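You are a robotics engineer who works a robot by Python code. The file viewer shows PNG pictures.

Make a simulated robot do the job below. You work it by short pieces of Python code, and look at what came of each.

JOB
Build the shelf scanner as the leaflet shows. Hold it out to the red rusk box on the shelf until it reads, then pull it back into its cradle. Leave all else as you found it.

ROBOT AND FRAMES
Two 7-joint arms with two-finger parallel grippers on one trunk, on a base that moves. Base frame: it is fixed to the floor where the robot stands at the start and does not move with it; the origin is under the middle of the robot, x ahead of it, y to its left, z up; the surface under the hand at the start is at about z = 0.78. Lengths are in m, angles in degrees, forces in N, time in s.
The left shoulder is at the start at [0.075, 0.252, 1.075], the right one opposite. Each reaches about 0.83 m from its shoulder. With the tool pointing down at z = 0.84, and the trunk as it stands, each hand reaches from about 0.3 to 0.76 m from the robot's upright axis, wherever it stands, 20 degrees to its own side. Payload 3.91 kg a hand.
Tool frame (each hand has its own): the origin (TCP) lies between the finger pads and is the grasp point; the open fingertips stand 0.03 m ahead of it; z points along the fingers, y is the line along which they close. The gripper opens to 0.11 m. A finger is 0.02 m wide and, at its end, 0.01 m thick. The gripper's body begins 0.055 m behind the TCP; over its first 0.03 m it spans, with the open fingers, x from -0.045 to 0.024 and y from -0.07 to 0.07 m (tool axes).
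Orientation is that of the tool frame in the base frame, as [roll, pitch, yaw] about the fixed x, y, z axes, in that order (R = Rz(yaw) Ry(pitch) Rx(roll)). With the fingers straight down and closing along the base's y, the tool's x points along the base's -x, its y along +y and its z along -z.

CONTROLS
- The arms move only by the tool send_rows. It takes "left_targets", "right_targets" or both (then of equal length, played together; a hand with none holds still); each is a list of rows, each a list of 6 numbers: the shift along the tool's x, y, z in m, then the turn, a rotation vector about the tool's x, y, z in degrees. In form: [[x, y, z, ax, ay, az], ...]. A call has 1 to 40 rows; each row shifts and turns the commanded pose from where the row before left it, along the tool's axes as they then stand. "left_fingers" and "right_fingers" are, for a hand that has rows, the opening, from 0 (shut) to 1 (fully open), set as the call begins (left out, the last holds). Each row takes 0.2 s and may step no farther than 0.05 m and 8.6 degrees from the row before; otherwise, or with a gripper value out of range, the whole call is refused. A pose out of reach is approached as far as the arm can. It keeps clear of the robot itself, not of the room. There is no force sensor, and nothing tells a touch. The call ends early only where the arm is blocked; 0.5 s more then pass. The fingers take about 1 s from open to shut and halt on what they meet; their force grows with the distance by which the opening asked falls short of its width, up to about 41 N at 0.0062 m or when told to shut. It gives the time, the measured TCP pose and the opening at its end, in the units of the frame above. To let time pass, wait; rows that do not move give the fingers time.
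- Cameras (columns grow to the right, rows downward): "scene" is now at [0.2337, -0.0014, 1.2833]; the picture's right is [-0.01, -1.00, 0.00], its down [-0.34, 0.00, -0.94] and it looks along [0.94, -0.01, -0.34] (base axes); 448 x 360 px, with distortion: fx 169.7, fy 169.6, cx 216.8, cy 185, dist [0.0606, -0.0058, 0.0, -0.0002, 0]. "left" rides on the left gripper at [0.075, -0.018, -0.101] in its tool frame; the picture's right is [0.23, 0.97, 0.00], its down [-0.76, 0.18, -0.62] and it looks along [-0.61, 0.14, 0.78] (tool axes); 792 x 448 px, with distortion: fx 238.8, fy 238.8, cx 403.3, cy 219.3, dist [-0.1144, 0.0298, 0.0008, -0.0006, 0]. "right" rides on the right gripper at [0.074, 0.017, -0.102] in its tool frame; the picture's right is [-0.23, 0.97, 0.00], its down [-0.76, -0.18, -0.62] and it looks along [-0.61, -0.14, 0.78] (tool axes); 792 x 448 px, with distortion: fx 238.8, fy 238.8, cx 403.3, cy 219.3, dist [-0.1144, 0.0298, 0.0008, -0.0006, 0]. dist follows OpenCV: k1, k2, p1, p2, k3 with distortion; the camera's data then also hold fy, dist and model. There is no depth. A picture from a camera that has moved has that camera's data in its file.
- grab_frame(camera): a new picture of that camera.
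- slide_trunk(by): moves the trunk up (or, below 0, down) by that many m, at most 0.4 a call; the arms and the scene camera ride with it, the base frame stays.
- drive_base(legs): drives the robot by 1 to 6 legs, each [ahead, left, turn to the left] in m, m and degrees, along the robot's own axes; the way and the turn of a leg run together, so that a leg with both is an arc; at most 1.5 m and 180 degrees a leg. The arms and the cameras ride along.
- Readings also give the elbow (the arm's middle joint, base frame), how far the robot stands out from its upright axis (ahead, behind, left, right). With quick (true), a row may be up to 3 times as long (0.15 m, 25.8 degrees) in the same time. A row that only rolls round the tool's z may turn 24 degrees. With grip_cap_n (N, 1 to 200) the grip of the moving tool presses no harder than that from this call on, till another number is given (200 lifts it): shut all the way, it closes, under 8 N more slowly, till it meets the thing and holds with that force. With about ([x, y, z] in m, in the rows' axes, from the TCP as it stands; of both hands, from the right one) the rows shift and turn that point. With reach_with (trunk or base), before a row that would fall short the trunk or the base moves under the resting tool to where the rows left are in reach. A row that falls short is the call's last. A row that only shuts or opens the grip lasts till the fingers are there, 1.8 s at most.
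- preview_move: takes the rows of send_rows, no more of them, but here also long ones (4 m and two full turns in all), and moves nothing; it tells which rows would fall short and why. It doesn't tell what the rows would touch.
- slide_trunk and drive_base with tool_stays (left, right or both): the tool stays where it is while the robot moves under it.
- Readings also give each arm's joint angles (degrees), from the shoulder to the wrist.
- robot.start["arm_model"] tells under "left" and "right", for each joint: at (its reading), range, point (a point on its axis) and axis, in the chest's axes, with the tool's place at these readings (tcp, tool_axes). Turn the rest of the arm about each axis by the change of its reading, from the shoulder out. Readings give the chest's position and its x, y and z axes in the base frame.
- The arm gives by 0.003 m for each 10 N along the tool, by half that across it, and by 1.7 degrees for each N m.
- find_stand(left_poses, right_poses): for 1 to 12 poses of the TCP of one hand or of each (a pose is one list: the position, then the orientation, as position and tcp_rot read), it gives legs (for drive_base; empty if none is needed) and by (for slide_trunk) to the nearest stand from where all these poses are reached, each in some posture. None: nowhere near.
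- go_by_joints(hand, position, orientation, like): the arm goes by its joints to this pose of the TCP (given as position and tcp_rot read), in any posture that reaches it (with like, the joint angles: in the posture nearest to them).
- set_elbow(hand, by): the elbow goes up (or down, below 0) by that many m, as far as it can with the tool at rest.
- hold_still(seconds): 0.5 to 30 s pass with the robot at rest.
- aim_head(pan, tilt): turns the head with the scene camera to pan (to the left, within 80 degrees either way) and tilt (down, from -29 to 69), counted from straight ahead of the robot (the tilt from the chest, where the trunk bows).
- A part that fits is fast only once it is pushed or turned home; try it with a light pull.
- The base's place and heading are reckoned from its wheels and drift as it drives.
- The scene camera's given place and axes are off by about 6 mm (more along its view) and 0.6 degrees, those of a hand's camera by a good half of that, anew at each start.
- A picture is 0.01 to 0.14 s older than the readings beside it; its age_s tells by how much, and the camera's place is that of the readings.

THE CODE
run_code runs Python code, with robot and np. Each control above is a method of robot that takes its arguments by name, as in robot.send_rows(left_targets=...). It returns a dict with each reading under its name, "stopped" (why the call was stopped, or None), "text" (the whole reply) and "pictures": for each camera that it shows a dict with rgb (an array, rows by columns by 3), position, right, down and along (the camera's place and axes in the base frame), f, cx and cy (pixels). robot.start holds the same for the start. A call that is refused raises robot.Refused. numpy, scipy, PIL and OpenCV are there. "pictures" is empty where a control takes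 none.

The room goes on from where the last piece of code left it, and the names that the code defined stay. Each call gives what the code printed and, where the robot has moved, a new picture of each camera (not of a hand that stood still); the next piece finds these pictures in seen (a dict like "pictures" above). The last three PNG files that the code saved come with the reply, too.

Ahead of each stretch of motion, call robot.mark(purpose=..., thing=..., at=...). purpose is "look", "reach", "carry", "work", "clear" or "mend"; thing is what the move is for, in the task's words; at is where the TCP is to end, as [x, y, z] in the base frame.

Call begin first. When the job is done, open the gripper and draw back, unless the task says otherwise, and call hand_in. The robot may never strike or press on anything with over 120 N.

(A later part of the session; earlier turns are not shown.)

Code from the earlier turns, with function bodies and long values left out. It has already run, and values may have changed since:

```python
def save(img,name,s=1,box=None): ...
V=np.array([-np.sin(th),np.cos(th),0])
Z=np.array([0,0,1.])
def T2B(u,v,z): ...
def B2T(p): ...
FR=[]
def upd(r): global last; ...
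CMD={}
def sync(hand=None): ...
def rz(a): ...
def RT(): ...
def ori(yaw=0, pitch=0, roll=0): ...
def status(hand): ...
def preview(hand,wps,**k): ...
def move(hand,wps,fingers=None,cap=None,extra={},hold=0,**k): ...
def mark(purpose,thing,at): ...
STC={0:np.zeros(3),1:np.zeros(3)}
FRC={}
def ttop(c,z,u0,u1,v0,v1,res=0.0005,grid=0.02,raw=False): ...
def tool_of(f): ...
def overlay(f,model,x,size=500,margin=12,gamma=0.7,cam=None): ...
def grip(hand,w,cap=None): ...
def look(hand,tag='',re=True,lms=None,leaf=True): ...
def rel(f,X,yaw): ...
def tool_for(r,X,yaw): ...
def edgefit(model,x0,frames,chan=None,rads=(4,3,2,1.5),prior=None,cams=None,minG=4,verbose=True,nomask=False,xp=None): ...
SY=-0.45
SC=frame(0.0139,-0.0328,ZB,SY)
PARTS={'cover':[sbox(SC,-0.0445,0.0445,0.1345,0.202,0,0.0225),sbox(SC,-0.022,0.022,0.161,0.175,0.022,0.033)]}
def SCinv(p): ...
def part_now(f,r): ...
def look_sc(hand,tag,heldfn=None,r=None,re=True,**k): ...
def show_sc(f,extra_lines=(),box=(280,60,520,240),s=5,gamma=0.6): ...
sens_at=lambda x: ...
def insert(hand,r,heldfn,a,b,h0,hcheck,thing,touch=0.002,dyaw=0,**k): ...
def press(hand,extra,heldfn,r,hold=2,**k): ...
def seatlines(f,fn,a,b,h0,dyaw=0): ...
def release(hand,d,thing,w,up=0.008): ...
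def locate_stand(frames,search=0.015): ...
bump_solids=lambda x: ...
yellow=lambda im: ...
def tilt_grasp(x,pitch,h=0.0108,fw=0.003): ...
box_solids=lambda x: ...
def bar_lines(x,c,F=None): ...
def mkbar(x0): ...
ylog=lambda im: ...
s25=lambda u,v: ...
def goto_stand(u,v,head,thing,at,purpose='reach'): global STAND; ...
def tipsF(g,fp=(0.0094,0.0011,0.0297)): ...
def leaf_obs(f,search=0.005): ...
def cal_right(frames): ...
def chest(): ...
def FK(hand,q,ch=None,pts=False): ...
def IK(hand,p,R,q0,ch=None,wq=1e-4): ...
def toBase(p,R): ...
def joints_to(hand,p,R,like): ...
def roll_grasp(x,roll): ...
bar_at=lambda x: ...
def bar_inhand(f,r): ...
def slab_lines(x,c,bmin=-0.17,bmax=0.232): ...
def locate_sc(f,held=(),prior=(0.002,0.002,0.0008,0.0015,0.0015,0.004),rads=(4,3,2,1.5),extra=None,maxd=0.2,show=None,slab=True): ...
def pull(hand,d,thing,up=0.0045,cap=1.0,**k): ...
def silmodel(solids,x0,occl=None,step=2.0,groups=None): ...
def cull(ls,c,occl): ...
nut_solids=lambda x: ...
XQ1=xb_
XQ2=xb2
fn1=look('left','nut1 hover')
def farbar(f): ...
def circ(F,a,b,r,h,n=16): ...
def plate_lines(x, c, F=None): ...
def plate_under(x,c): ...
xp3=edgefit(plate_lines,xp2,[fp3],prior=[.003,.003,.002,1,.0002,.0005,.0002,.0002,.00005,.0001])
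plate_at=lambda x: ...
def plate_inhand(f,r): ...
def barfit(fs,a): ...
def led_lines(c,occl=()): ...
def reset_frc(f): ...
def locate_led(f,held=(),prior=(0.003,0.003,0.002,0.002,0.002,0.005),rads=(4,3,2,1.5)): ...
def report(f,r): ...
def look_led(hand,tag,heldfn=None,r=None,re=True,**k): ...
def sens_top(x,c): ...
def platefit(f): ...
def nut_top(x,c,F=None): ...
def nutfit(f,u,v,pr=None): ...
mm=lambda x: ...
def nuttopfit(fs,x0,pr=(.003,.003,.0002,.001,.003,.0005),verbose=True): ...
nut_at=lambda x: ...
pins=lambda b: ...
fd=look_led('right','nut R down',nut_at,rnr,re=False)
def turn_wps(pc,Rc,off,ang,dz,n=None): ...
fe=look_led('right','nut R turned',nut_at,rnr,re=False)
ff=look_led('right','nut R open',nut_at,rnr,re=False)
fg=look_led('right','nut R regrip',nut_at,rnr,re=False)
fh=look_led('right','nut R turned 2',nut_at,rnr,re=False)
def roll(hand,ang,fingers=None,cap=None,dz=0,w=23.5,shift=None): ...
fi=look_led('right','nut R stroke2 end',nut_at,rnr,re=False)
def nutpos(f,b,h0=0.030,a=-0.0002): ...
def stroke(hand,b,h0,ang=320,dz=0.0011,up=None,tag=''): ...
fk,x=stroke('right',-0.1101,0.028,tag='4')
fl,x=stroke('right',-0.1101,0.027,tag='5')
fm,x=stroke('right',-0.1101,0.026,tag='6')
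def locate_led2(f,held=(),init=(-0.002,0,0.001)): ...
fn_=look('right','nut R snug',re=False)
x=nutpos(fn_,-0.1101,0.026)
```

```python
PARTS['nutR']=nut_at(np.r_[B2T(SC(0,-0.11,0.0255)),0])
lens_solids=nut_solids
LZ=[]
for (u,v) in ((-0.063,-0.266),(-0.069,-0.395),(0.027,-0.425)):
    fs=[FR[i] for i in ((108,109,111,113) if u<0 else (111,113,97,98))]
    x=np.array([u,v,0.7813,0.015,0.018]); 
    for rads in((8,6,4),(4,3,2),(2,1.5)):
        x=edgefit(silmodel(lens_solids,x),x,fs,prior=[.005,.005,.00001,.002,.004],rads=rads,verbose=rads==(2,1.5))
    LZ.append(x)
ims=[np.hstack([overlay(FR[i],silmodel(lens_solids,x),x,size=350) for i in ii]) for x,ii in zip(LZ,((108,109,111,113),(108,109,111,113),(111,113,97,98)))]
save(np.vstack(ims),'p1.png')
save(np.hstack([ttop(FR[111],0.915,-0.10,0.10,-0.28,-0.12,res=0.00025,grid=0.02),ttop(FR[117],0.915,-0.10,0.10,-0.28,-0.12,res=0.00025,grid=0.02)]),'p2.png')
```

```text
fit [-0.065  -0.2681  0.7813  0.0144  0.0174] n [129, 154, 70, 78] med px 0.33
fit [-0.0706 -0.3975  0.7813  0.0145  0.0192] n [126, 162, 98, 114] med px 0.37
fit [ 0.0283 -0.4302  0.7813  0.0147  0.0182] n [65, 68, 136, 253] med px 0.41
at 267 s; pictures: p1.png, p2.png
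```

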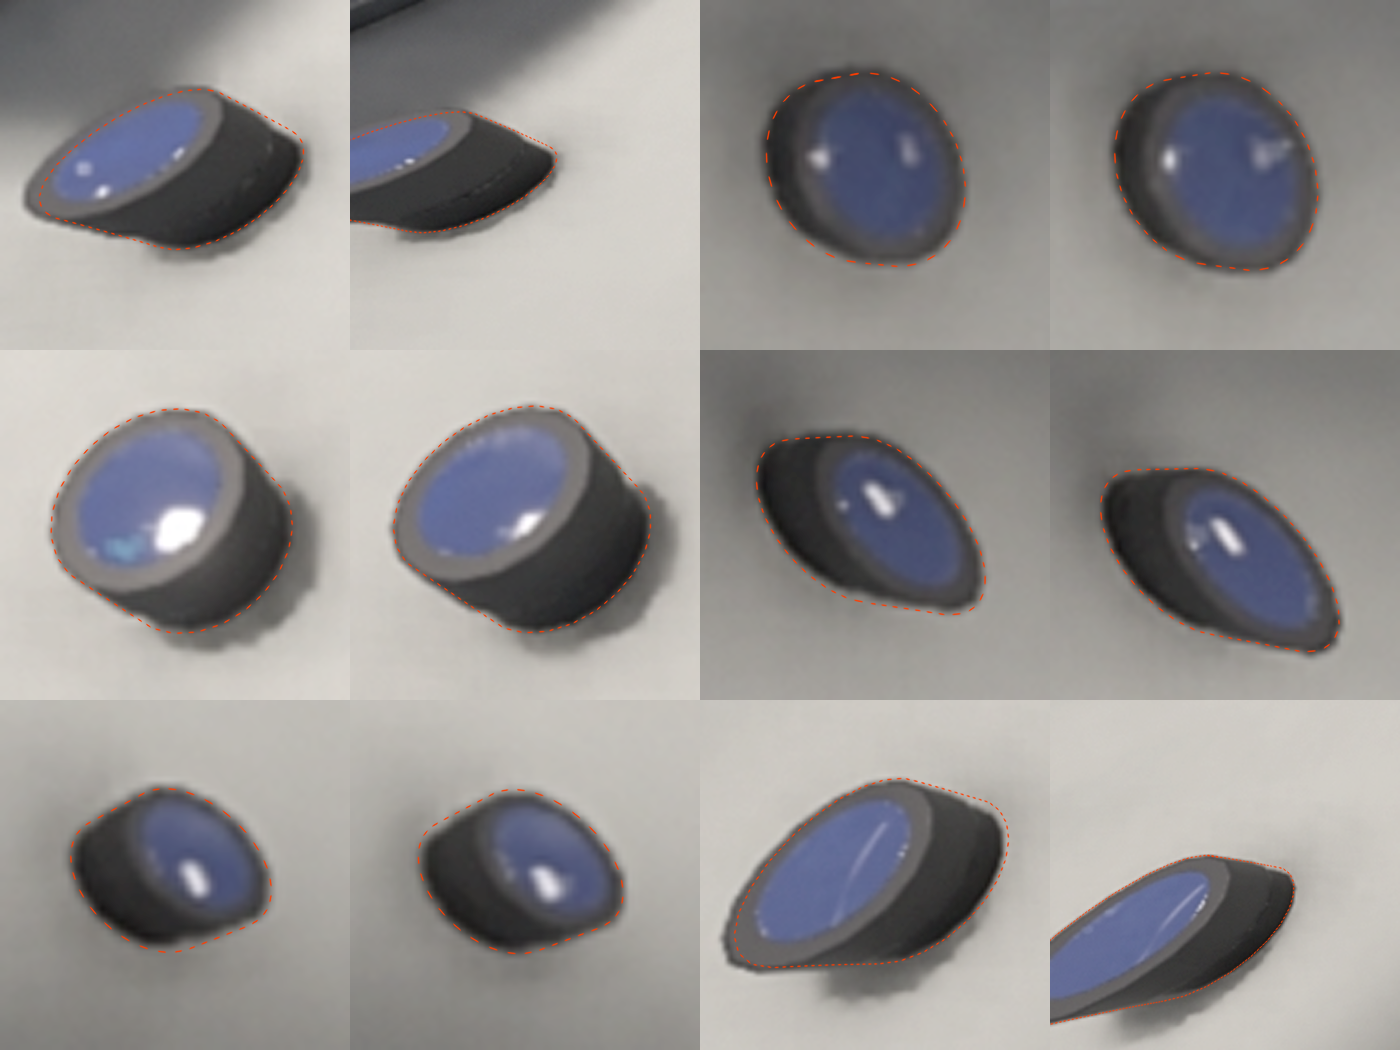

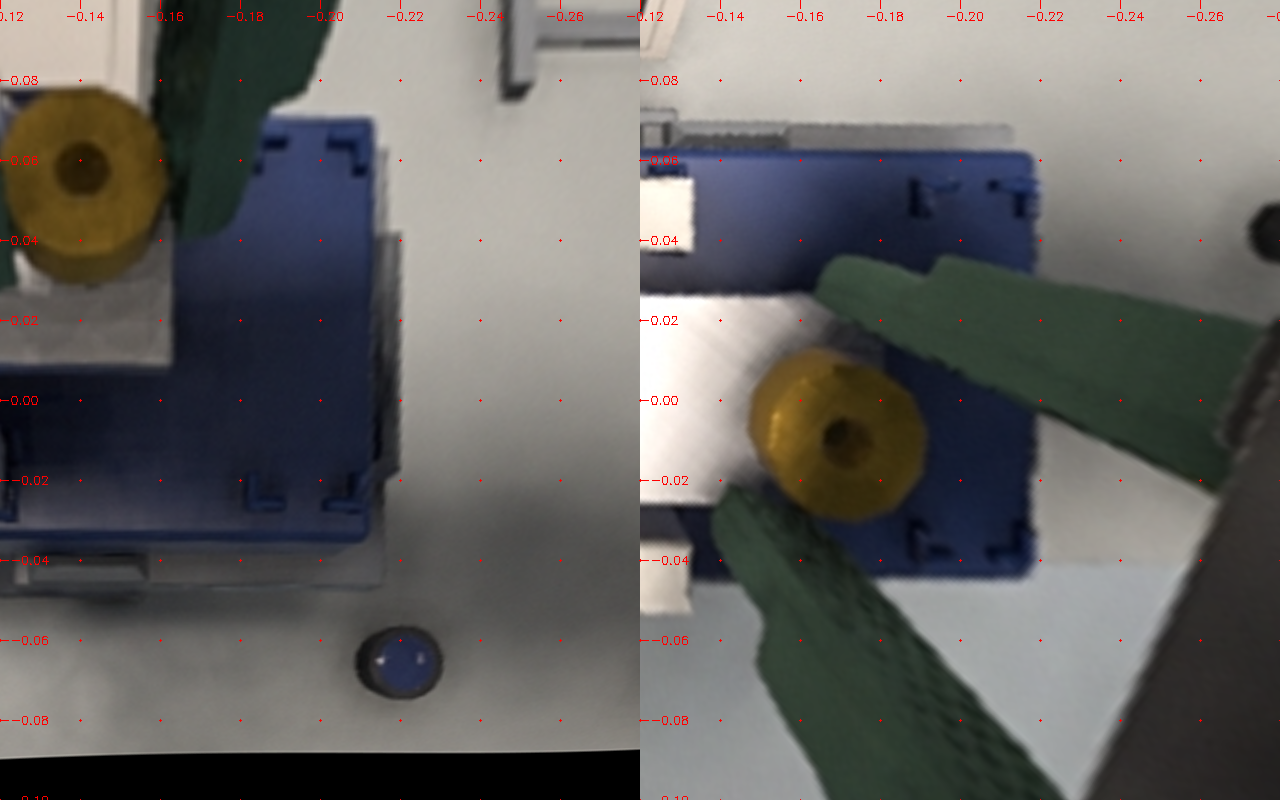

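```python
CMD['right']=(CMD['right'][0],CMD['right'][1])
p0,R0=CMD['right']
Rl=ori(75); hov=T2B(LZ[2][0],LZ[2][1],0.855)
w=[(p0+Z*0.035,rz(5)@R0,0.015),(T2B(0.015,-0.22,1.035),ori(-30),0.05),(T2B(0.025,-0.37,0.98),ori(45),0.06),(hov+Z*0.03,Rl,0.02),(hov,Rl)]
preview('right',w)
mark('clear','let go of right nut',p0+Z*0.035)
grip('right',0.042,cap=36)
mark('reach','lens',T2B(LZ[2][0],LZ[2][1],0.817))
move('right',w)
fl3=look('right','lens3 hover')
x=LZ[2].copy()
for rads in((6,4,3),(2,1.5)): x=edgefit(silmodel(lens_solids,x),x,[fl3],prior=[.005,.005,.00001,.002,.004],rads=rads)
xl3=x
xnl=nuttopfit([fn1],np.array([0.2462,0.550,0.7813,0.013,0.012,0.0043]),pr=(.003,.003,.00001,.001,.00001,.0005))
pg=T2B(xnl[0],xnl[1],0.8135); RnL=ori(10)
mark('reach','left nut',pg)
move('left',[(pg+Z*0.025,RnL,0.008),(pg,RnL)],v=0.016,fingers=0.038/0.11)
fnl2=look('left','nut L low')
x2=nuttopfit([fnl2],xnl,pr=(.003,.003,.00001,.001,.00001,.0005))
p,R=tool_of(fnl2); print('nut foot in tool',R.T@(T2B(*x2[:3])-p))
save(np.hstack([overlay(fl3,silmodel(lens_solids,xl3),xl3,size=600),overlay(fnl2,nut_top,x2,size=600,margin=25)]),'p1.png')
```

```text
23 rows: every row is in reach
right T [ 0.0156 -0.144   0.9876] err mm [ 2.5 -1.2 -1. ] deg [-0.    0.    0.28] grip 0.0424 q [153.9, 39.9, -104.6, 125.8, 113.8, -81.7, 166.5] elbow [-0.06 -0.44  1.21] t 267.8
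right T [ 0.0292 -0.4294  0.8527] err mm [ 0.9  0.7 -2.3] deg [ 0.1  -0.03  0.08] grip 0.0424 q [122.0, 86.0, -96.5, 120.6, 87.0, -84.7, -39.7] elbow [-0.24 -0.59  1.07] t 272.8
  pic 125 lens3 hover [ 0.0298 -0.4299  0.8525] vs cmd [ 1.5  0.3 -2.5] [ 0.1  -0.04 -0.01]
fit [ 0.0295 -0.4291  0.7813  0.0148  0.0176] n [116] med px 0.24
fit [ 0.0295 -0.4291  0.7813  0.0148  0.0174] n [116] med px 0.15
fit [0.2461 0.5501 0.7813 0.0129 0.012  0.0043] n [50] med px 0.24
left T [0.2455 0.5495 0.8136] err mm [-0.6 -0.6  0.1] deg [ 0.15  0.33 -0.32] grip 0.0381 q [111.0, 45.1, -81.0, 36.4, 84.1, -85.2, 0.1] elbow [-0.05  0.47  1.03] t 274.1
  pic 126 nut L low [0.2452 0.5494 0.8122] vs cmd [-0.9 -0.6 -1.3] [ 0.13  0.26 -0.34]
fit [0.2457 0.55   0.7813 0.0133 0.012  0.0043] n [49] med px 0.22
nut foot in tool [-0.0007  0.0004  0.0309]
at 274 s; pictures: scene, right, left, p1.png
```

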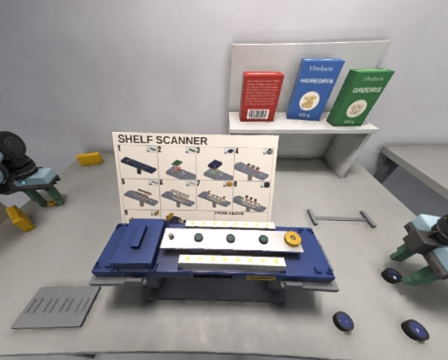

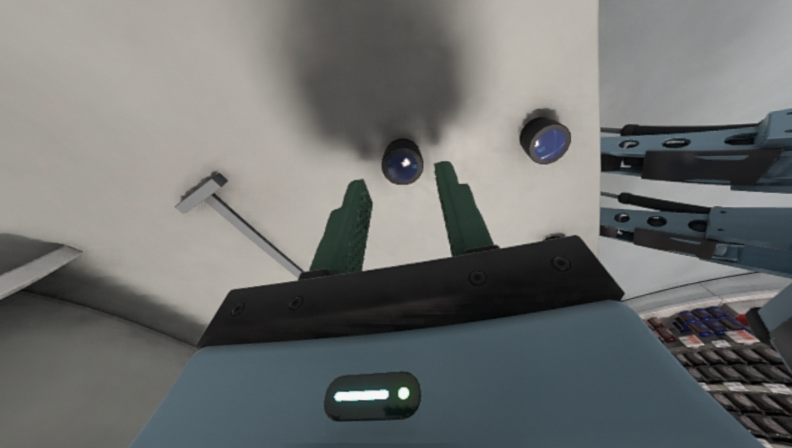

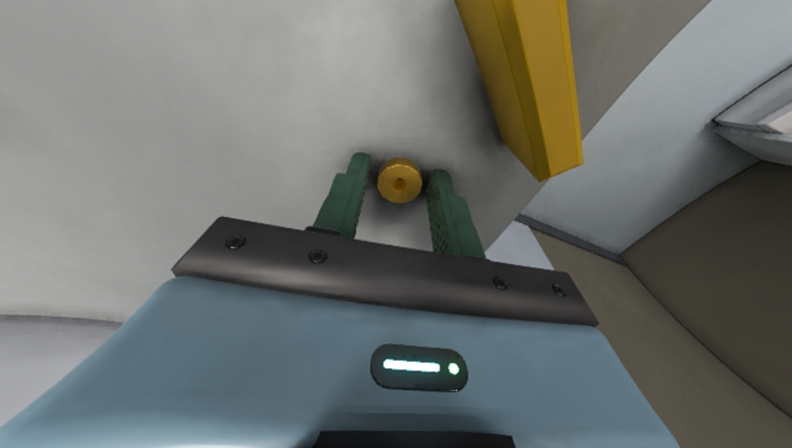

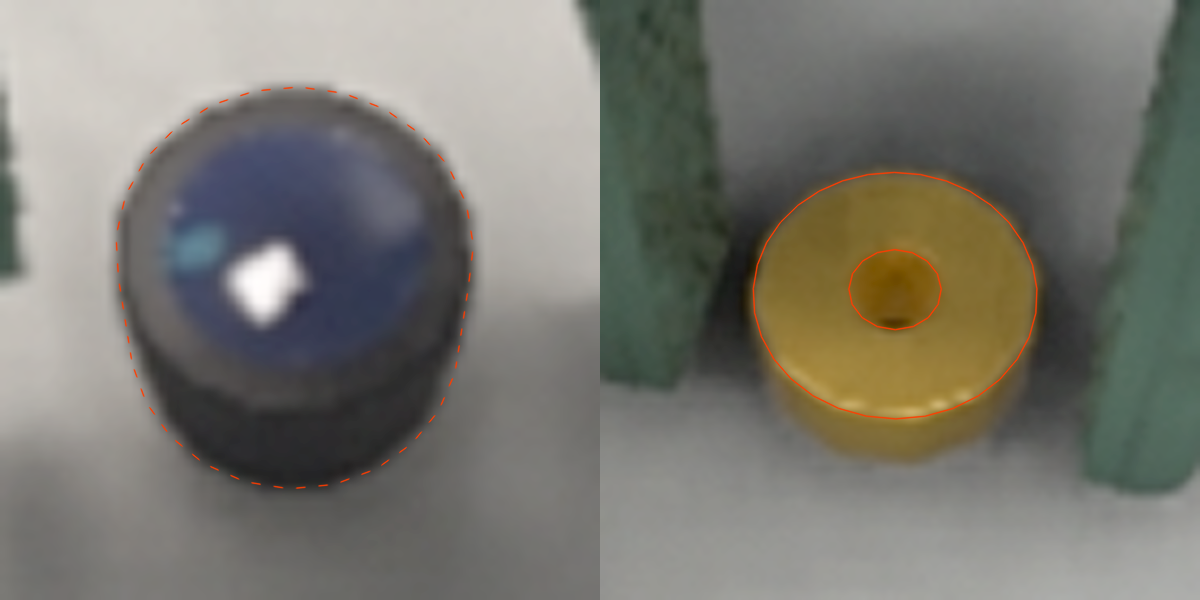

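```python
grip('left',0.0,cap=36)
fnl3=look('left','nut L gripped')
x4=nuttopfit([fnl3],x2,pr=(.003,.003,.00001,.001,.00001,.0005))
p,R=tool_of(fnl3); print('nut foot in tool',R.T@(T2B(*x4[:3])-p))
rnl=rel(fnl3,T2B(*x4[:3]),10.)
pe,Re=tool_for(rnl,SC(-0.0002,0.11,0.0249),50.)
w=[(p+Z*0.07,R,0.03),(T2B(0.07,0.40,1.0),ori(30),0.08),(pe+Z*0.05+V*0.10,Re,0.04),(pe+Z*0.04+V*0.015,Re,0.012),(pe+Z*0.021,Re)]
preview('left',w)
mark('carry','left nut',pe)
move('left',w)
ga=look('left','nut L above',re=False)
locate_led2(ga,nut_at(part_now(ga,rnl)),init=(-0.001,0,0)); report(ga,rnl); CMD['left']=tool_of(ga)
save(show_sc(ga,pins(0.11)+plate_lines(np.r_[B2T(SC(0.0006,0,0.0249)),SY-0.1,xp3[4:]],None),box=(180,0,520,260),s=4),'p1.png')
```

```text
left T [0.2454 0.5498 0.8139] err mm [0.2 0.4 1.7] deg [-0.38  0.    0.42] grip 0.0254 q [111.0, 44.9, -80.8, 35.8, 84.4, -85.3, 0.1] elbow [-0.05  0.47  1.03] t 275.4
  pic 127 nut L gripped [0.2452 0.5497 0.8125] vs cmd [0.  0.3 0.3] [-0.4  -0.06  0.42]
fit [0.2456 0.55   0.7813 0.0133 0.012  0.0043] n [37] med px 0.21
nut foot in tool [-0.0006  0.0004  0.0312]
17 rows: every row is in reach
left T [0.0141 0.0762 1.0059] err mm [-0.4 -0.5 -1.2] deg [ 0.14 -0.21 -0.1 ] grip 0.0254 q [134.1, 27.5, -81.3, 118.7, 106.9, -97.0, 142.5] elbow [-0.    0.38  1.15] t 279.3
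  pic 128 nut L above [0.0145 0.077  1.0055] vs cmd [ 0.   0.4 -1.6] [ 0.22 -0.25 -0.12]
  locate_led 128 n 64 corr mm [-0.7 -0.7  0.6] deg [-0.04 -0.02 -0.04]
  tool SC [ -1.9 109.1  76.1] vs cmd [-1.6 -0.3 -1. ] [ 0.19 -0.27 -0.16]
  part SC [ -1.7 109.8  44.9] yaw 50.29 tilt [-0.08 -0.31]
at 279 s; pictures: scene, left, p1.png
```

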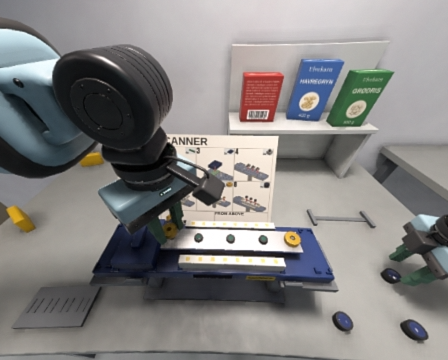

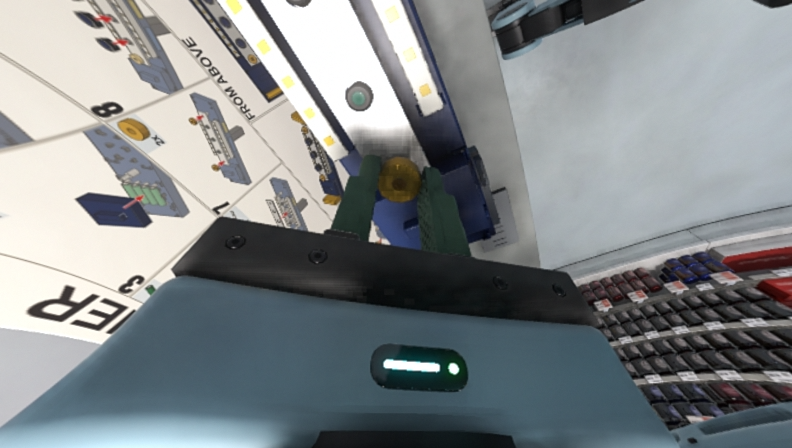

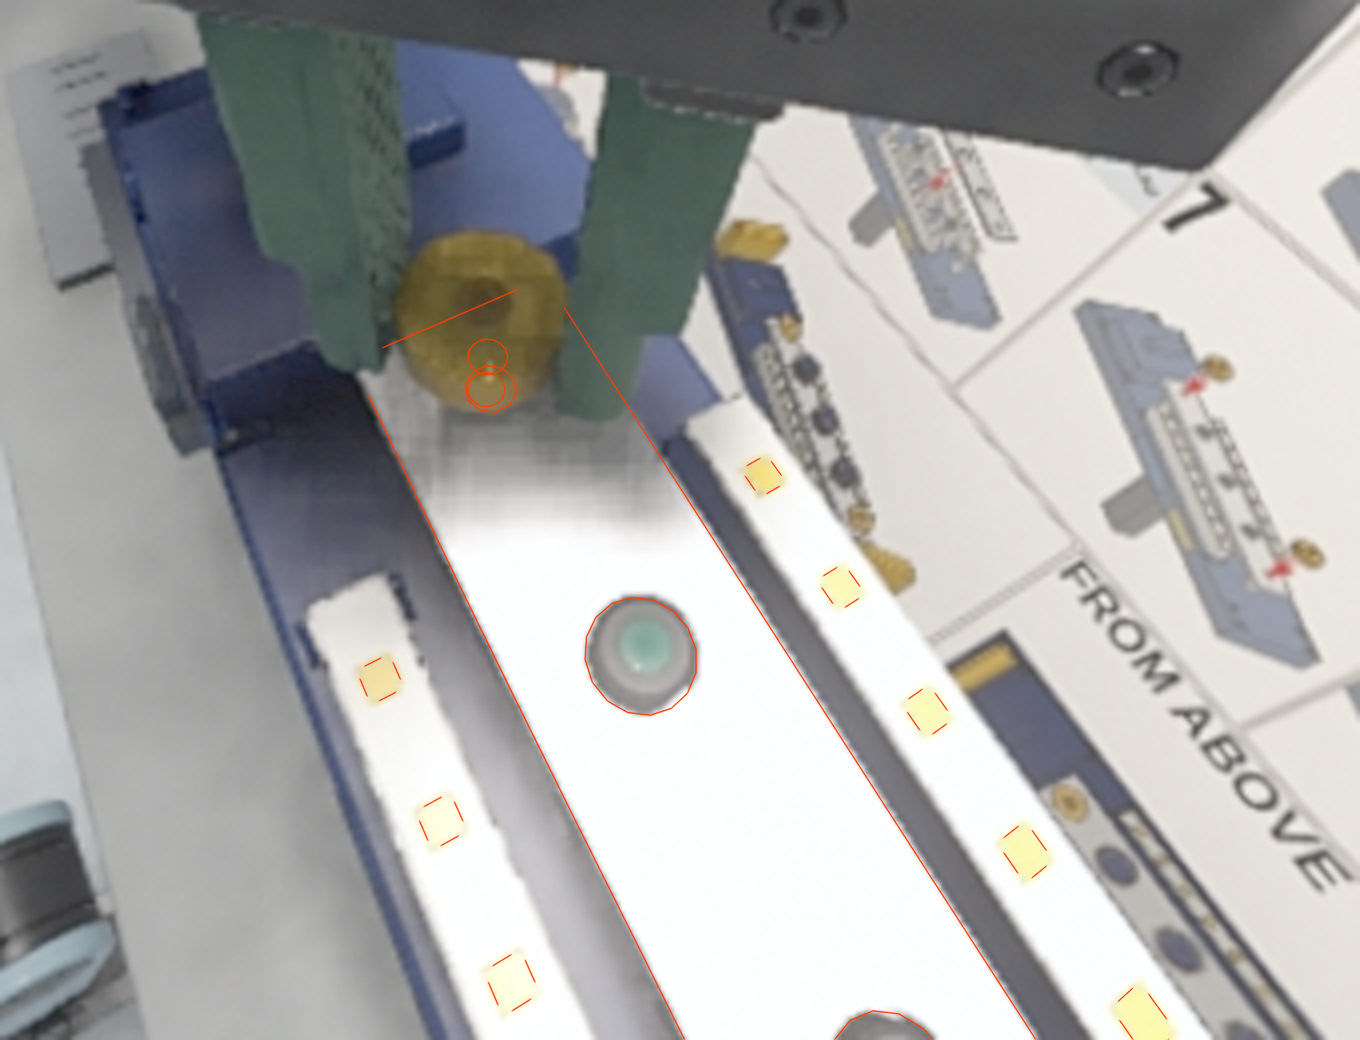

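```python
def look_led(hand,tag,heldfn=None,r=None,re=True,held=None,init=(-0.001,0,0.0005)):
    f=look(hand,tag,re=False); locate_led2(f,held if held is not None else (heldfn(part_now(f,r)) if heldfn else ()),init=init); report(f,r)
    if re: CMD[hand]=tool_of(f)
    return f
print(robot.preview_move(left_targets=[[0,0,0,0,0,22.]]*14)['text'])
move('left',[(pe+Z*0.018,Re,0.002),(pe+Z*0.015,Re)],v=0.005)
gb=look_led('left','nut L over pin',nut_at,rnl)
e=SCinv(T2B(*part_now(gb,rnl)[:3]))-np.array([0,0.11,0])
if np.hypot(*e[:2])<0.0015:
    mark('work','set left nut on its post',pe+Z*0.005)
    move('left',[(pe+Z*0.014,Re,0.001),(pe+Z*0.0025,Re)],v=0.0035,hold=1)
    gc=look_led('left','nut L on thread',nut_at,rnl,re=False)
    x=nutpos(gc,0.11,0.031)
    save(show_sc(gc,pins(0.11)+nut_top(x,None),box=(320,100,480,230),s=7),'p1.png')
```

```text
every row is in reach
left T [0.0155 0.0763 1.0009] err mm [ 1.1 -0.3 -0.2] deg [ 0.14 -0.21 -0.1 ] grip 0.0254 q [133.6, 27.7, -81.6, 118.9, 106.2, -96.7, 142.3] elbow [-0.    0.38  1.15] t 280.2
  pic 129 nut L over pin [0.0148 0.0765 1.0001] vs cmd [ 0.3 -0.1 -1. ] [ 0.17 -0.2  -0.12]
  locate_led 129 n 64 corr mm [0.5 0.6 0.3] deg [-0.04 -0.02 -0.09]
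  tool SC [ -0.5 110.   70.9] vs cmd [-0.2  0.5 -0.2] [ 0.13 -0.22 -0.22]
  part SC [ -0.2 110.6  39.7] yaw 50.23 tilt [-0.09 -0.24]
left T [0.0159 0.0764 0.9919] err mm [ 1.5 -0.3  3.3] deg [-0.27  0.39  0.5 ] grip 0.0244 q [132.4, 27.8, -82.1, 119.2, 105.3, -95.9, 142.8] elbow [-0.    0.38  1.14] t 281.7
  pic 130 nut L on thread [0.0156 0.0767 0.9911] vs cmd [1.1 0.  2.5] [-0.24  0.33  0.42]
  locate_led 130 n 64 corr mm [-0.5 -0.4  0.5] deg [-0.04 -0.02 -0.1 ]
  tool SC [ -0.7 109.1  62.1] vs cmd [-0.4 -0.3  3.5] [-0.28  0.31  0.32]
  part SC [ -0.8 109.5  30.9] yaw 50.77 tilt [0.06 0.41]
  NUT foot SC [ -0.19 109.99  32.13]
at 282 s; pictures: scene, left, p1.png
```

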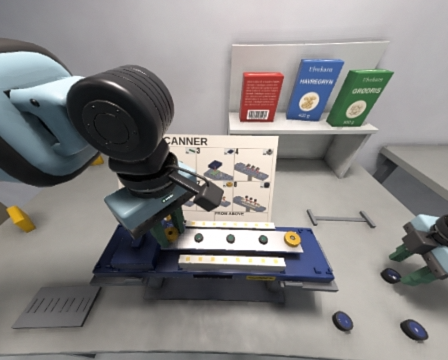

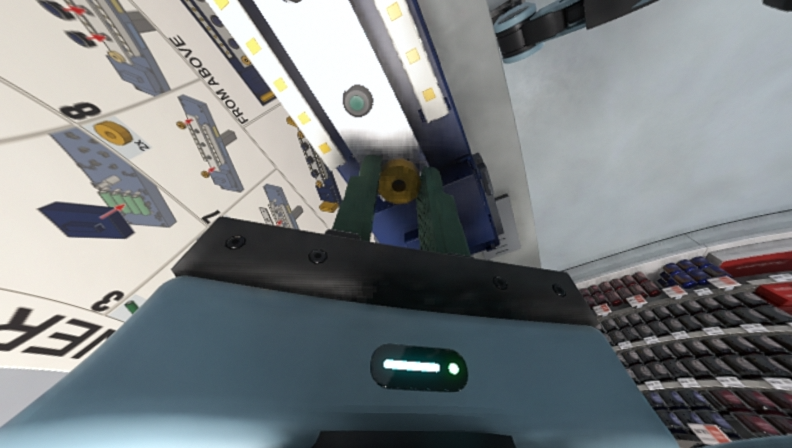

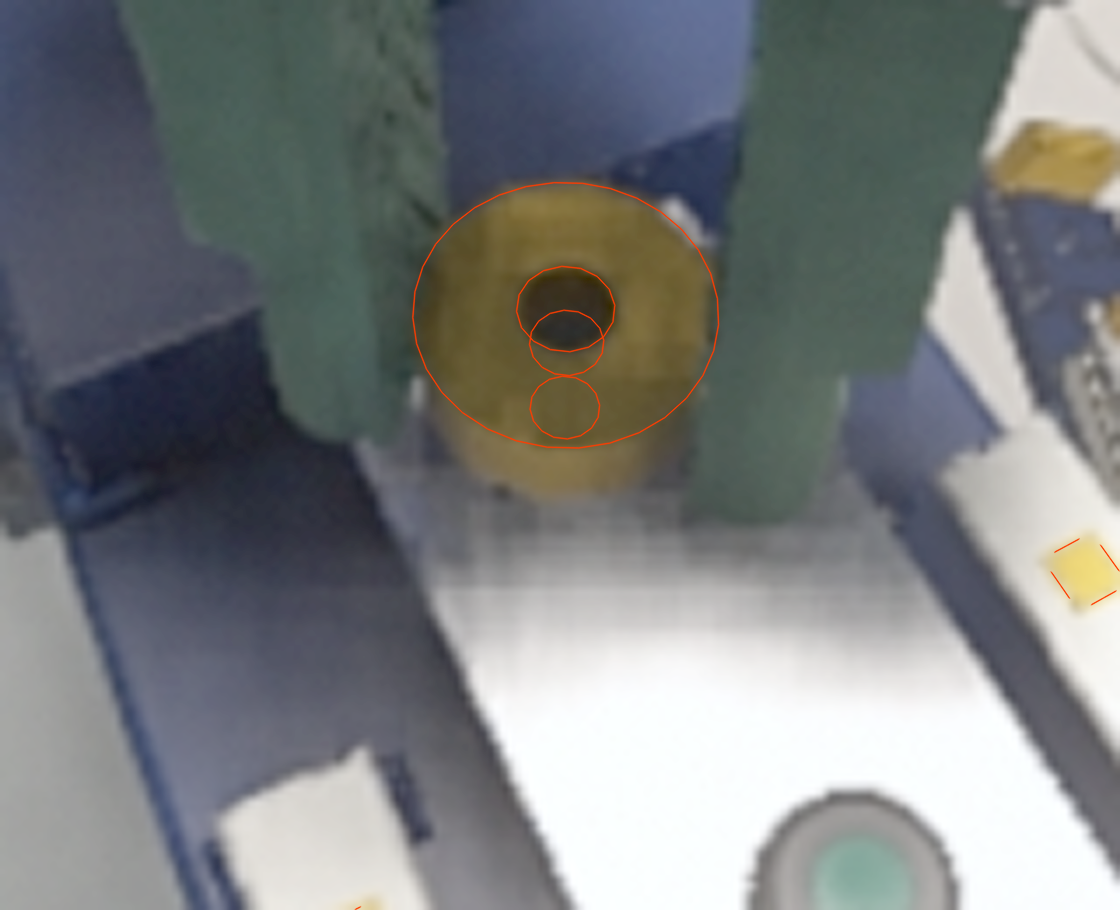

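```python
def roll(hand,ang,fingers=None,cap=None,dz=0,w=23.5,shift=None,off=None):
    p,R=CMD[hand]; n=int(np.ceil(abs(ang)/w)); sg=np.sign((R.T@Z)[2])
    D=Z*dz+(0 if shift is None else shift); rows=[]; Rk=R; pk=p; o=np.zeros(3) if off is None else np.array(off)
    for k in range(n):
        Rn_=Rk@rz(sg*ang/n); st=D/n+Rk@o-Rn_@o
        rows.append([float(a) for a in Rk.T@st]+[0.,0.,float(sg*ang/n)]); Rk=Rn_; pk=pk+st
    a={hand+'_targets':rows}
    if fingers is not None: a[hand+'_fingers']=float(fingers)
    if cap is not None: a['grip_cap_n']=cap
    r=upd(robot.send_rows(**a)); CMD[hand]=(pk,Rk); status(hand)
    if r.get('stopped'): print('STOPPED',r['stopped']); sync(hand)
    return r
mark('work','screw left nut down',SC(0,0.11,0.058))
try: roll('left',-305,off=[-0.0006,0.0004,0])
except robot.Refused as e:
    print('refused',e); roll('left',-305)
heldL=nut_at(np.r_[B2T(SC(0,0.11,0.029)),0])
gd=look_led('left','nut L stroke 1',re=False,held=heldL); x=nutpos(gd,0.11,0.031)
def stroke(hand,b,h0,ang=320,dz=0.0011,up=None,tag='',shift=None,back=None,held=None,init=(-0.001,0,0.0005),wopen=0.033):
    grip(hand,wopen,cap=36)
    roll(hand,ang if back is None else back,dz=dz if up is None else up,shift=shift)
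    grip(hand,0.0,cap=36)
    roll(hand,-ang,dz=-dz)
    f=look_led(hand,'nut stroke '+tag,re=False,held=nut_at(np.r_[B2T(SC(0,b,h0)),0]),init=init)
    return f,nutpos(f,b,h0)
sh=SC(-0.0002,0.11,0)-CMD['left'][0]; sh=sh-Z*(sh@Z); print(sh)
ge,x=stroke('left',0.11,0.030,ang=322,tag='L2',shift=sh)
save(show_sc(ge,pins(0.11)+nut_top(x,None),box=(320,100,480,230),s=7),'p1.png')
```

```text
left T [0.0152 0.0748 0.9899] err mm [ 0.1 -2.1  1.3] deg [-0.09  0.42 -0.2 ] grip 0.0239 q [124.8, 26.2, -73.6, 119.1, 102.0, -103.6, -161.0] elbow [0.01 0.37 1.1 ] t 285.0
  pic 131 nut L stroke 1 [0.0139 0.0765 0.9895] vs cmd [-1.2 -0.4  0.9] [-0.05  0.44 -0.26]
  locate_led 131 n 64 corr mm [ 2.7 -0.4  0.4] deg [ 0.01  0.04 -0.36]
  tool SC [  0.8 109.   60.4] vs cmd [ 0.5 -0.8  1.8] [-0.04  0.48 -0.63]
  NUT foot SC [ -0.18 110.01  30.51]
[-0.0004  0.0005  0.    ]
left T [0.0159 0.077  0.9894] err mm [0.8 0.1 0.8] deg [-0.09  0.42  0.1 ] grip 0.0333 q [124.7, 26.4, -73.7, 119.2, 101.8, -103.5, -160.8] elbow [0.01 0.38 1.1 ] t 285.5
left T [0.017  0.0765 0.9903] err mm [ 2.4 -0.7  0.6] deg [-0.22  0.25  0.4 ] grip 0.0333 q [152.4, 27.0, -103.5, 119.3, 115.2, -77.9, 153.3] elbow [-0.04  0.38  1.23] t 288.8
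left T [0.0167 0.0765 0.9905] err mm [ 2.2 -0.7  0.8] deg [-0.22  0.25  0.4 ] grip 0.0252 q [152.4, 27.0, -103.4, 119.4, 115.2, -77.9, 153.4] elbow [-0.04  0.38  1.23] t 289.4
left T [0.0153 0.0763 0.9895] err mm [ 0.7 -0.9  0.9] deg [-0.16  0.3   0.1 ] grip 0.0244 q [127.4, 26.9, -76.9, 119.2, 102.8, -100.6, -161.3] elbow [0.   0.38 1.11] t 292.7
  pic 132 nut stroke L2 [0.0155 0.0763 0.9893] vs cmd [ 0.9 -0.9  0.7] [-0.1   0.28  0.09]
  locate_led 132 n 64 corr mm [ 0.8  0.8 -0.2] deg [ 0.    0.02 -0.05]
  tool SC [  0.5 109.9  59.6] vs cmd [ 0.7 -0.1  1. ] [-0.09  0.29  0.04]
  NUT foot SC [ -0.18 110.01  29.33]
at 293 s; pictures: scene, left, p1.png
```

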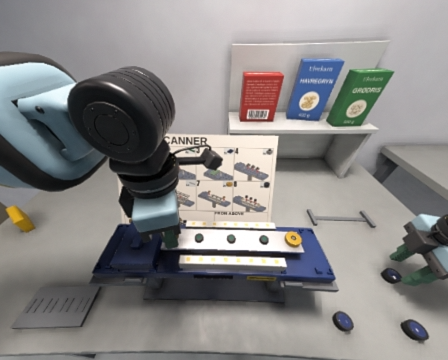

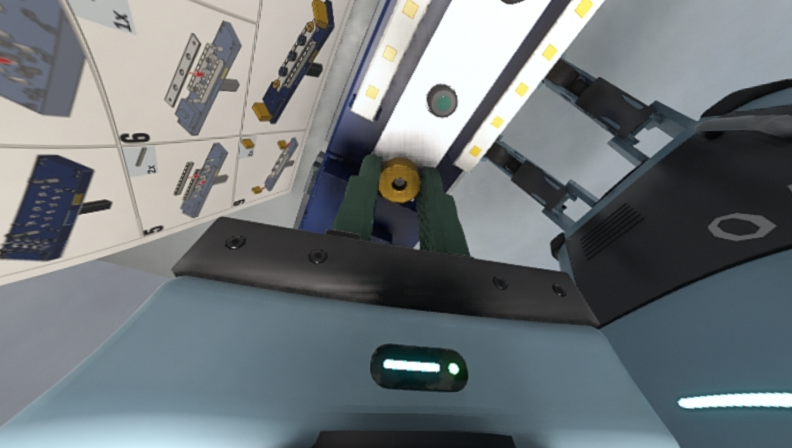

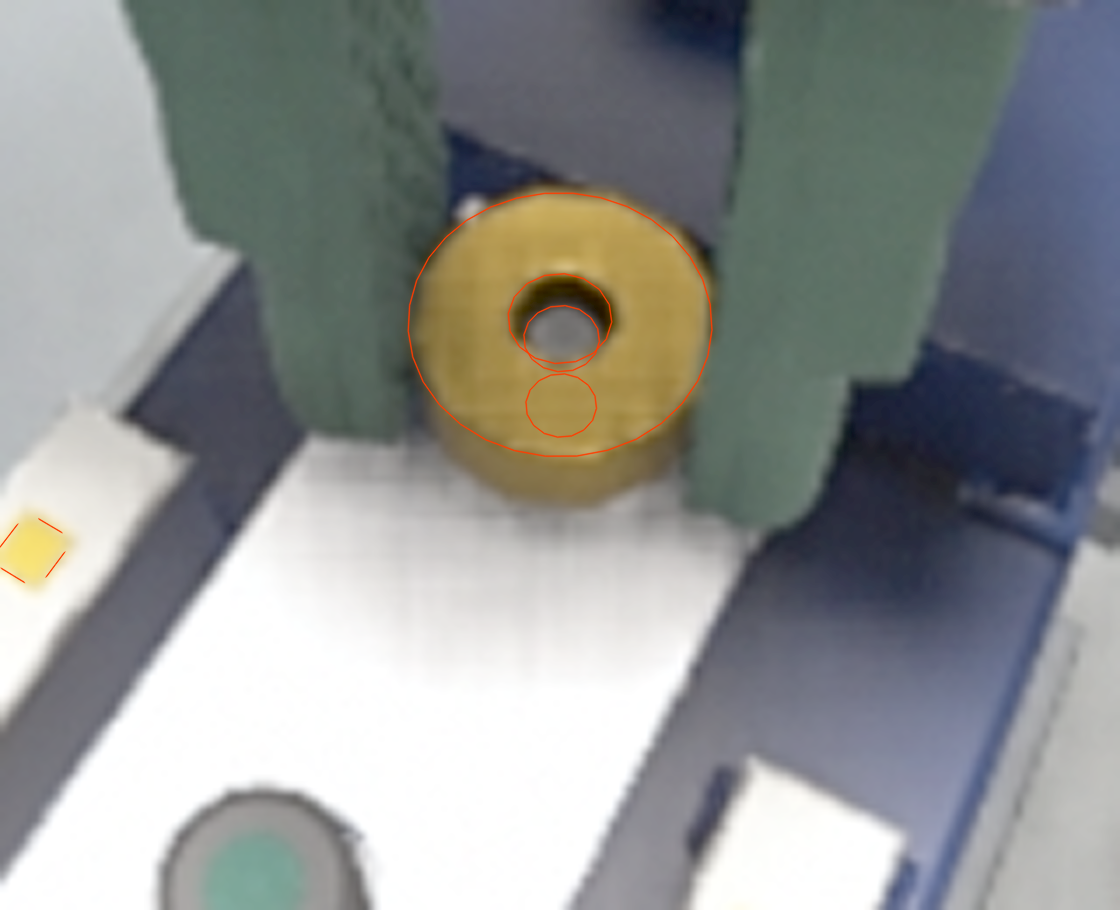

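```python
gf,x=stroke('left',0.11,0.028,ang=322,tag='L3',up=0.0003,init=(0,0,0.0003))
gg,x=stroke('left',0.11,0.027,ang=322,tag='L4',init=(0,0,0.0003))
grip('left',0.033,cap=36); roll('left',250,dz=0.0006); grip('left',0.0,cap=200); roll('left',-250,dz=-0.0006,w=18)
gh=look_led('left','nut L tight',re=False,held=heldL,init=(0,0,0.0003)); x=nutpos(gh,0.11,0.026)
save(np.hstack([show_sc(f,[],box=(360,145,440,220),s=6,gamma=0.6) for f in (gf,gg,gh)]),'p1.png')
```

```text
left T [0.0154 0.0766 0.9892] err mm [ 0.8 -0.6  0.6] deg [-0.16  0.3   0.1 ] grip 0.0332 q [127.3, 26.9, -76.9, 119.2, 102.8, -100.6, -161.3] elbow [0.   0.38 1.11] t 293.2
left T [0.015  0.0757 0.9882] err mm [ 0.5 -1.5 -0.7] deg [-0.22  0.25  0.3 ] grip 0.0332 q [158.1, 25.5, -109.8, 119.5, 118.7, -72.6, 150.6] elbow [-0.05  0.37  1.26] t 296.4
left T [0.0152 0.0759 0.9883] err mm [ 0.6 -1.3 -0.6] deg [-0.22  0.25  0.2 ] grip 0.0249 q [158.0, 25.5, -109.7, 119.4, 118.7, -72.7, 150.5] elbow [-0.05  0.37  1.26] t 297.2
left T [0.0173 0.0753 0.9868] err mm [ 2.8 -1.9 -1. ] deg [-0.16  0.3   0.3 ] grip 0.0241 q [127.4, 27.0, -77.6, 119.4, 102.5, -99.9, -161.1] elbow [0.   0.38 1.11] t 301.5
  pic 133 nut stroke L3 [0.0161 0.0756 0.9861] vs cmd [ 1.5 -1.6 -1.7] [-0.12  0.3   0.35]
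  locate_led 133 n 64 corr mm [-1.   0.1  0.9] deg [ 0.    0.01 -0.17]
  tool SC [  0.3 108.5  57.3] vs cmd [ 0.5 -1.5 -0.5] [-0.11  0.31  0.18]
  NUT foot SC [ -0.21 109.99  24.85]
left T [0.016  0.0767 0.988 ] err mm [ 1.4 -0.5  0.2] deg [-0.16  0.3   0.4 ] grip 0.0331 q [127.4, 27.2, -77.5, 119.4, 102.6, -100.0, -161.3] elbow [0.   0.38 1.12] t 302.5
left T [0.0153 0.0762 0.989 ] err mm [ 0.8 -1.   0.1] deg [-0.27  0.38  0.2 ] grip 0.0331 q [156.5, 25.9, -108.2, 119.4, 117.7, -73.8, 151.1] elbow [-0.05  0.37  1.25] t 305.9
left T [0.0155 0.0761 0.9891] err mm [ 0.9 -1.1  0.2] deg [-0.35  0.2   0.4 ] grip 0.0247 q [156.5, 25.9, -108.2, 119.3, 117.7, -73.9, 151.2] elbow [-0.05  0.37  1.25] t 306.5
left T [0.0162 0.0766 0.988 ] err mm [ 1.6 -0.6  0.2] deg [0.18 0.19 0.1 ] grip 0.0245 q [125.6, 26.8, -76.4, 119.3, 101.6, -101.3, -161.3] elbow [0.   0.38 1.11] t 309.8
  pic 134 nut stroke L4 [0.0155 0.0772 0.9873] vs cmd [ 0.9  0.  -0.5] [0.22 0.21 0.08]
  locate_led 134 n 64 corr mm [-0.6  1.3  0.4] deg [ 0.02  0.01 -0.16]
  tool SC [  0.1 111.3  58.1] vs cmd [0.4 1.3 0.3] [ 0.24  0.23 -0.08]
  NUT foot SC [ -0.2  110.    27.34]
left T [0.0161 0.0768 0.987 ] err mm [ 1.5 -0.4 -0.8] deg [-0.16  0.3   0.4 ] grip 0.0331 q [125.6, 26.8, -76.4, 119.5, 101.6, -101.1, -160.9] elbow [0.01 0.38 1.11] t 310.6
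left T [0.0163 0.0759 0.989 ] err mm [ 1.8 -1.3  0.6] deg [-0.16  0.16  0.5 ] grip 0.0331 q [147.0, 27.7, -98.4, 119.4, 111.9, -82.0, 83.5] elbow [-0.02  0.38  1.2 ] t 313.5
left T [0.0163 0.0758 0.989 ] err mm [ 1.7 -1.4  0.6] deg [-0.16  0.16  0.5 ] grip 0.0255 q [147.0, 27.7, -98.4, 119.4, 111.9, -82.0, 83.5] elbow [-0.02  0.38  1.2 ] t 314.0
left T [0.017  0.0759 0.987 ] err mm [ 2.4 -1.3 -0.8] deg [-0.06  0.33  0.8 ] grip 0.0255 q [126.2, 26.6, -75.5, 119.3, 102.3, -101.9, -160.2] elbow [0.01 0.38 1.11] t 317.2
  pic 135 nut L tight [0.0157 0.0763 0.9868] vs cmd [ 1.1 -0.9 -1. ] [-0.02  0.34  0.81]
  locate_led 135 n 64 corr mm [-0.4  1.1  0.8] deg [0.05 0.01 0.34]
  tool SC [  0.5 110.2  57.9] vs cmd [0.7 0.2 0.1] [0.02 0.35 1.15]
  NUT foot SC [ -0.18 110.01  26.3 ]
at 317 s; pictures: scene, p1.png
```

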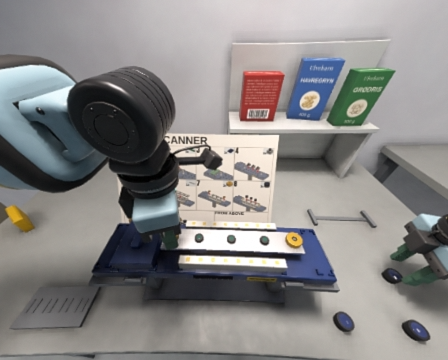

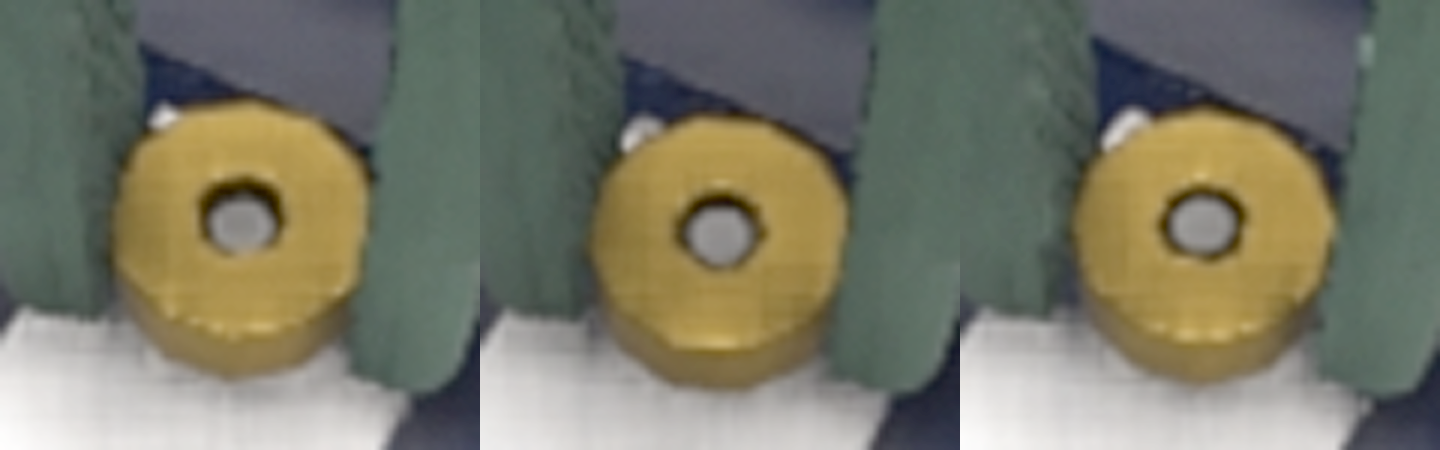

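```python
roll('left',-9,cap=200,fingers=0,w=4.5)
gi=look_led('left','nut L snug',re=False,held=heldL,init=(0,0.0005,0.0005)); x=nutpos(gi,0.11,0.026)
save(np.hstack([show_sc(f,[],box=(360,145,440,220),s=6,gamma=0.6) for f in (gh,gi)]),'p1.png')
```

```text
left T [0.017  0.0759 0.987 ] err mm [ 2.4 -1.3 -0.8] deg [0.1 0.3 0.5] grip 0.0255 q [125.1, 26.5, -74.9, 119.3, 101.6, -102.5, -169.4] elbow [0.   0.38 1.11] t 318.5
  pic 136 nut L snug [0.0154 0.0765 0.987 ] vs cmd [ 0.8 -0.7 -0.8] [0.06 0.31 0.47]
  locate_led 136 n 64 corr mm [-0.   0.3  0.5] deg [ 0.05 -0.01  0.31]
  tool SC [  0.6 110.1  58. ] vs cmd [0.8 0.1 0.2] [0.12 0.3  0.78]
  NUT foot SC [ -0.2  110.    26.65]
at 319 s; pictures: scene, left, p1.png
```

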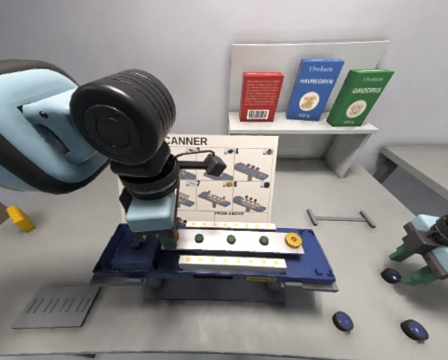

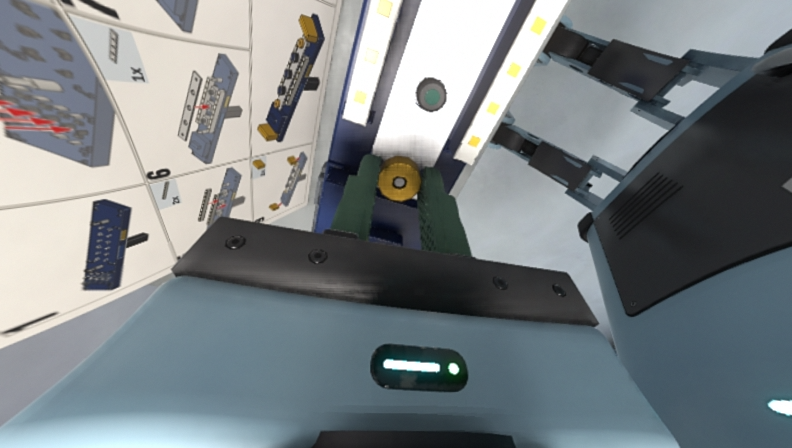

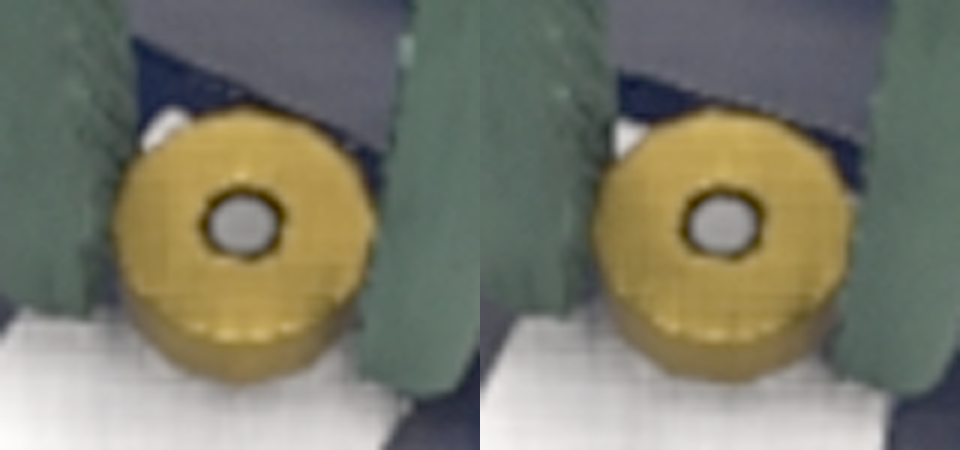

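```python
PARTS['nutL']=nut_at(np.r_[B2T(SC(0,0.11,0.0255)),0])
print(XQ1,XQ2)
p0,R0=CMD['left']
Rq=ori(-127.8); hov=T2B(XQ1[0],XQ1[1],0.882)
w=[(p0+Z*0.04,rz(5)@R0,0.015),(T2B(0.02,0.18,1.04),ori(-225),0.05),(T2B(0.08,0.42,1.0),ori(-165),0.08),(hov+Z*0.035,Rq,0.025),(hov,Rq)]
preview('left',w)
mark('clear','let go of left nut',p0+Z*0.04)
grip('left',0.042,cap=36)
mark('reach','bumper',T2B(XQ1[0],XQ1[1],0.835))
move('left',w)
fq1=look('left','bumper1 hover')
pg=T2B(xl3[0],xl3[1],0.8175)
mark('reach','lens',pg)
move('right',[(pg+Z*0.02,Rl,0.006),(pg,Rl)],v=0.014)
fl3b=look('right','lens3 low')
x=xl3.copy()
for rads in((4,3),(2,1.5)): x=edgefit(silmodel(lens_solids,x),x,[fl3b],prior=[.005,.005,.00001,.002,.004],rads=rads)
p,R=tool_of(fl3b); print('lens foot in tool',R.T@(T2B(*x[:3])-p))
save(np.hstack([overlay(fq1,silmodel(box_solids,XQ1),XQ1,size=700,margin=25),overlay(fl3b,silmodel(lens_solids,x),x,size=700,margin=20)]),'p1.png')
```

```text
[  0.1691   0.574    0.7813 -37.7633   0.0101   0.0391   0.0453] [ 0.4844  0.5541  0.7814 20.2245  0.0096  0.0399  0.0474]
20 rows: every row is in reach
left T [0.0168 0.0752 0.9909] err mm [ 2.3 -2.   3.1] deg [0.1 0.3 0.5] grip 0.0419 q [125.2, 26.4, -74.8, 119.2, 101.7, -102.6, -169.5] elbow [0.01 0.37 1.1 ] t 319.7
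left T [0.1677 0.5744 0.8798] err mm [-1.4  0.3 -2.2] deg [-0.32  0.24  0.48] grip 0.0419 q [118.0, 65.6, -85.8, 65.8, 88.6, -90.7, -127.8] elbow [-0.14  0.54  1.07] t 324.3
  pic 137 bumper1 hover [0.1668 0.5744 0.879 ] vs cmd [-2.3  0.3 -3. ] [-0.26  0.23  0.47]
right T [ 0.0289 -0.4299  0.8187] err mm [-0.5 -0.8  1.2] deg [-0.05 -0.19  0.08] grip 0.0424 q [119.0, 85.0, -99.9, 119.6, 83.7, -79.3, -39.2] elbow [-0.23 -0.58  1.07] t 325.3
  pic 138 lens3 low [ 0.0295 -0.4295  0.8188] vs cmd [ 0.  -0.5  1.3] [-0.01 -0.14 -0.  ]
fit [ 0.0292 -0.4293  0.7813  0.0147  0.018 ] n [140] med px 0.25
fit [ 0.0292 -0.4292  0.7813  0.0148  0.0178] n [136] med px 0.23
lens foot in tool [-0.0003  0.0004  0.0375]
at 325 s; pictures: scene, right, left, p1.png
```

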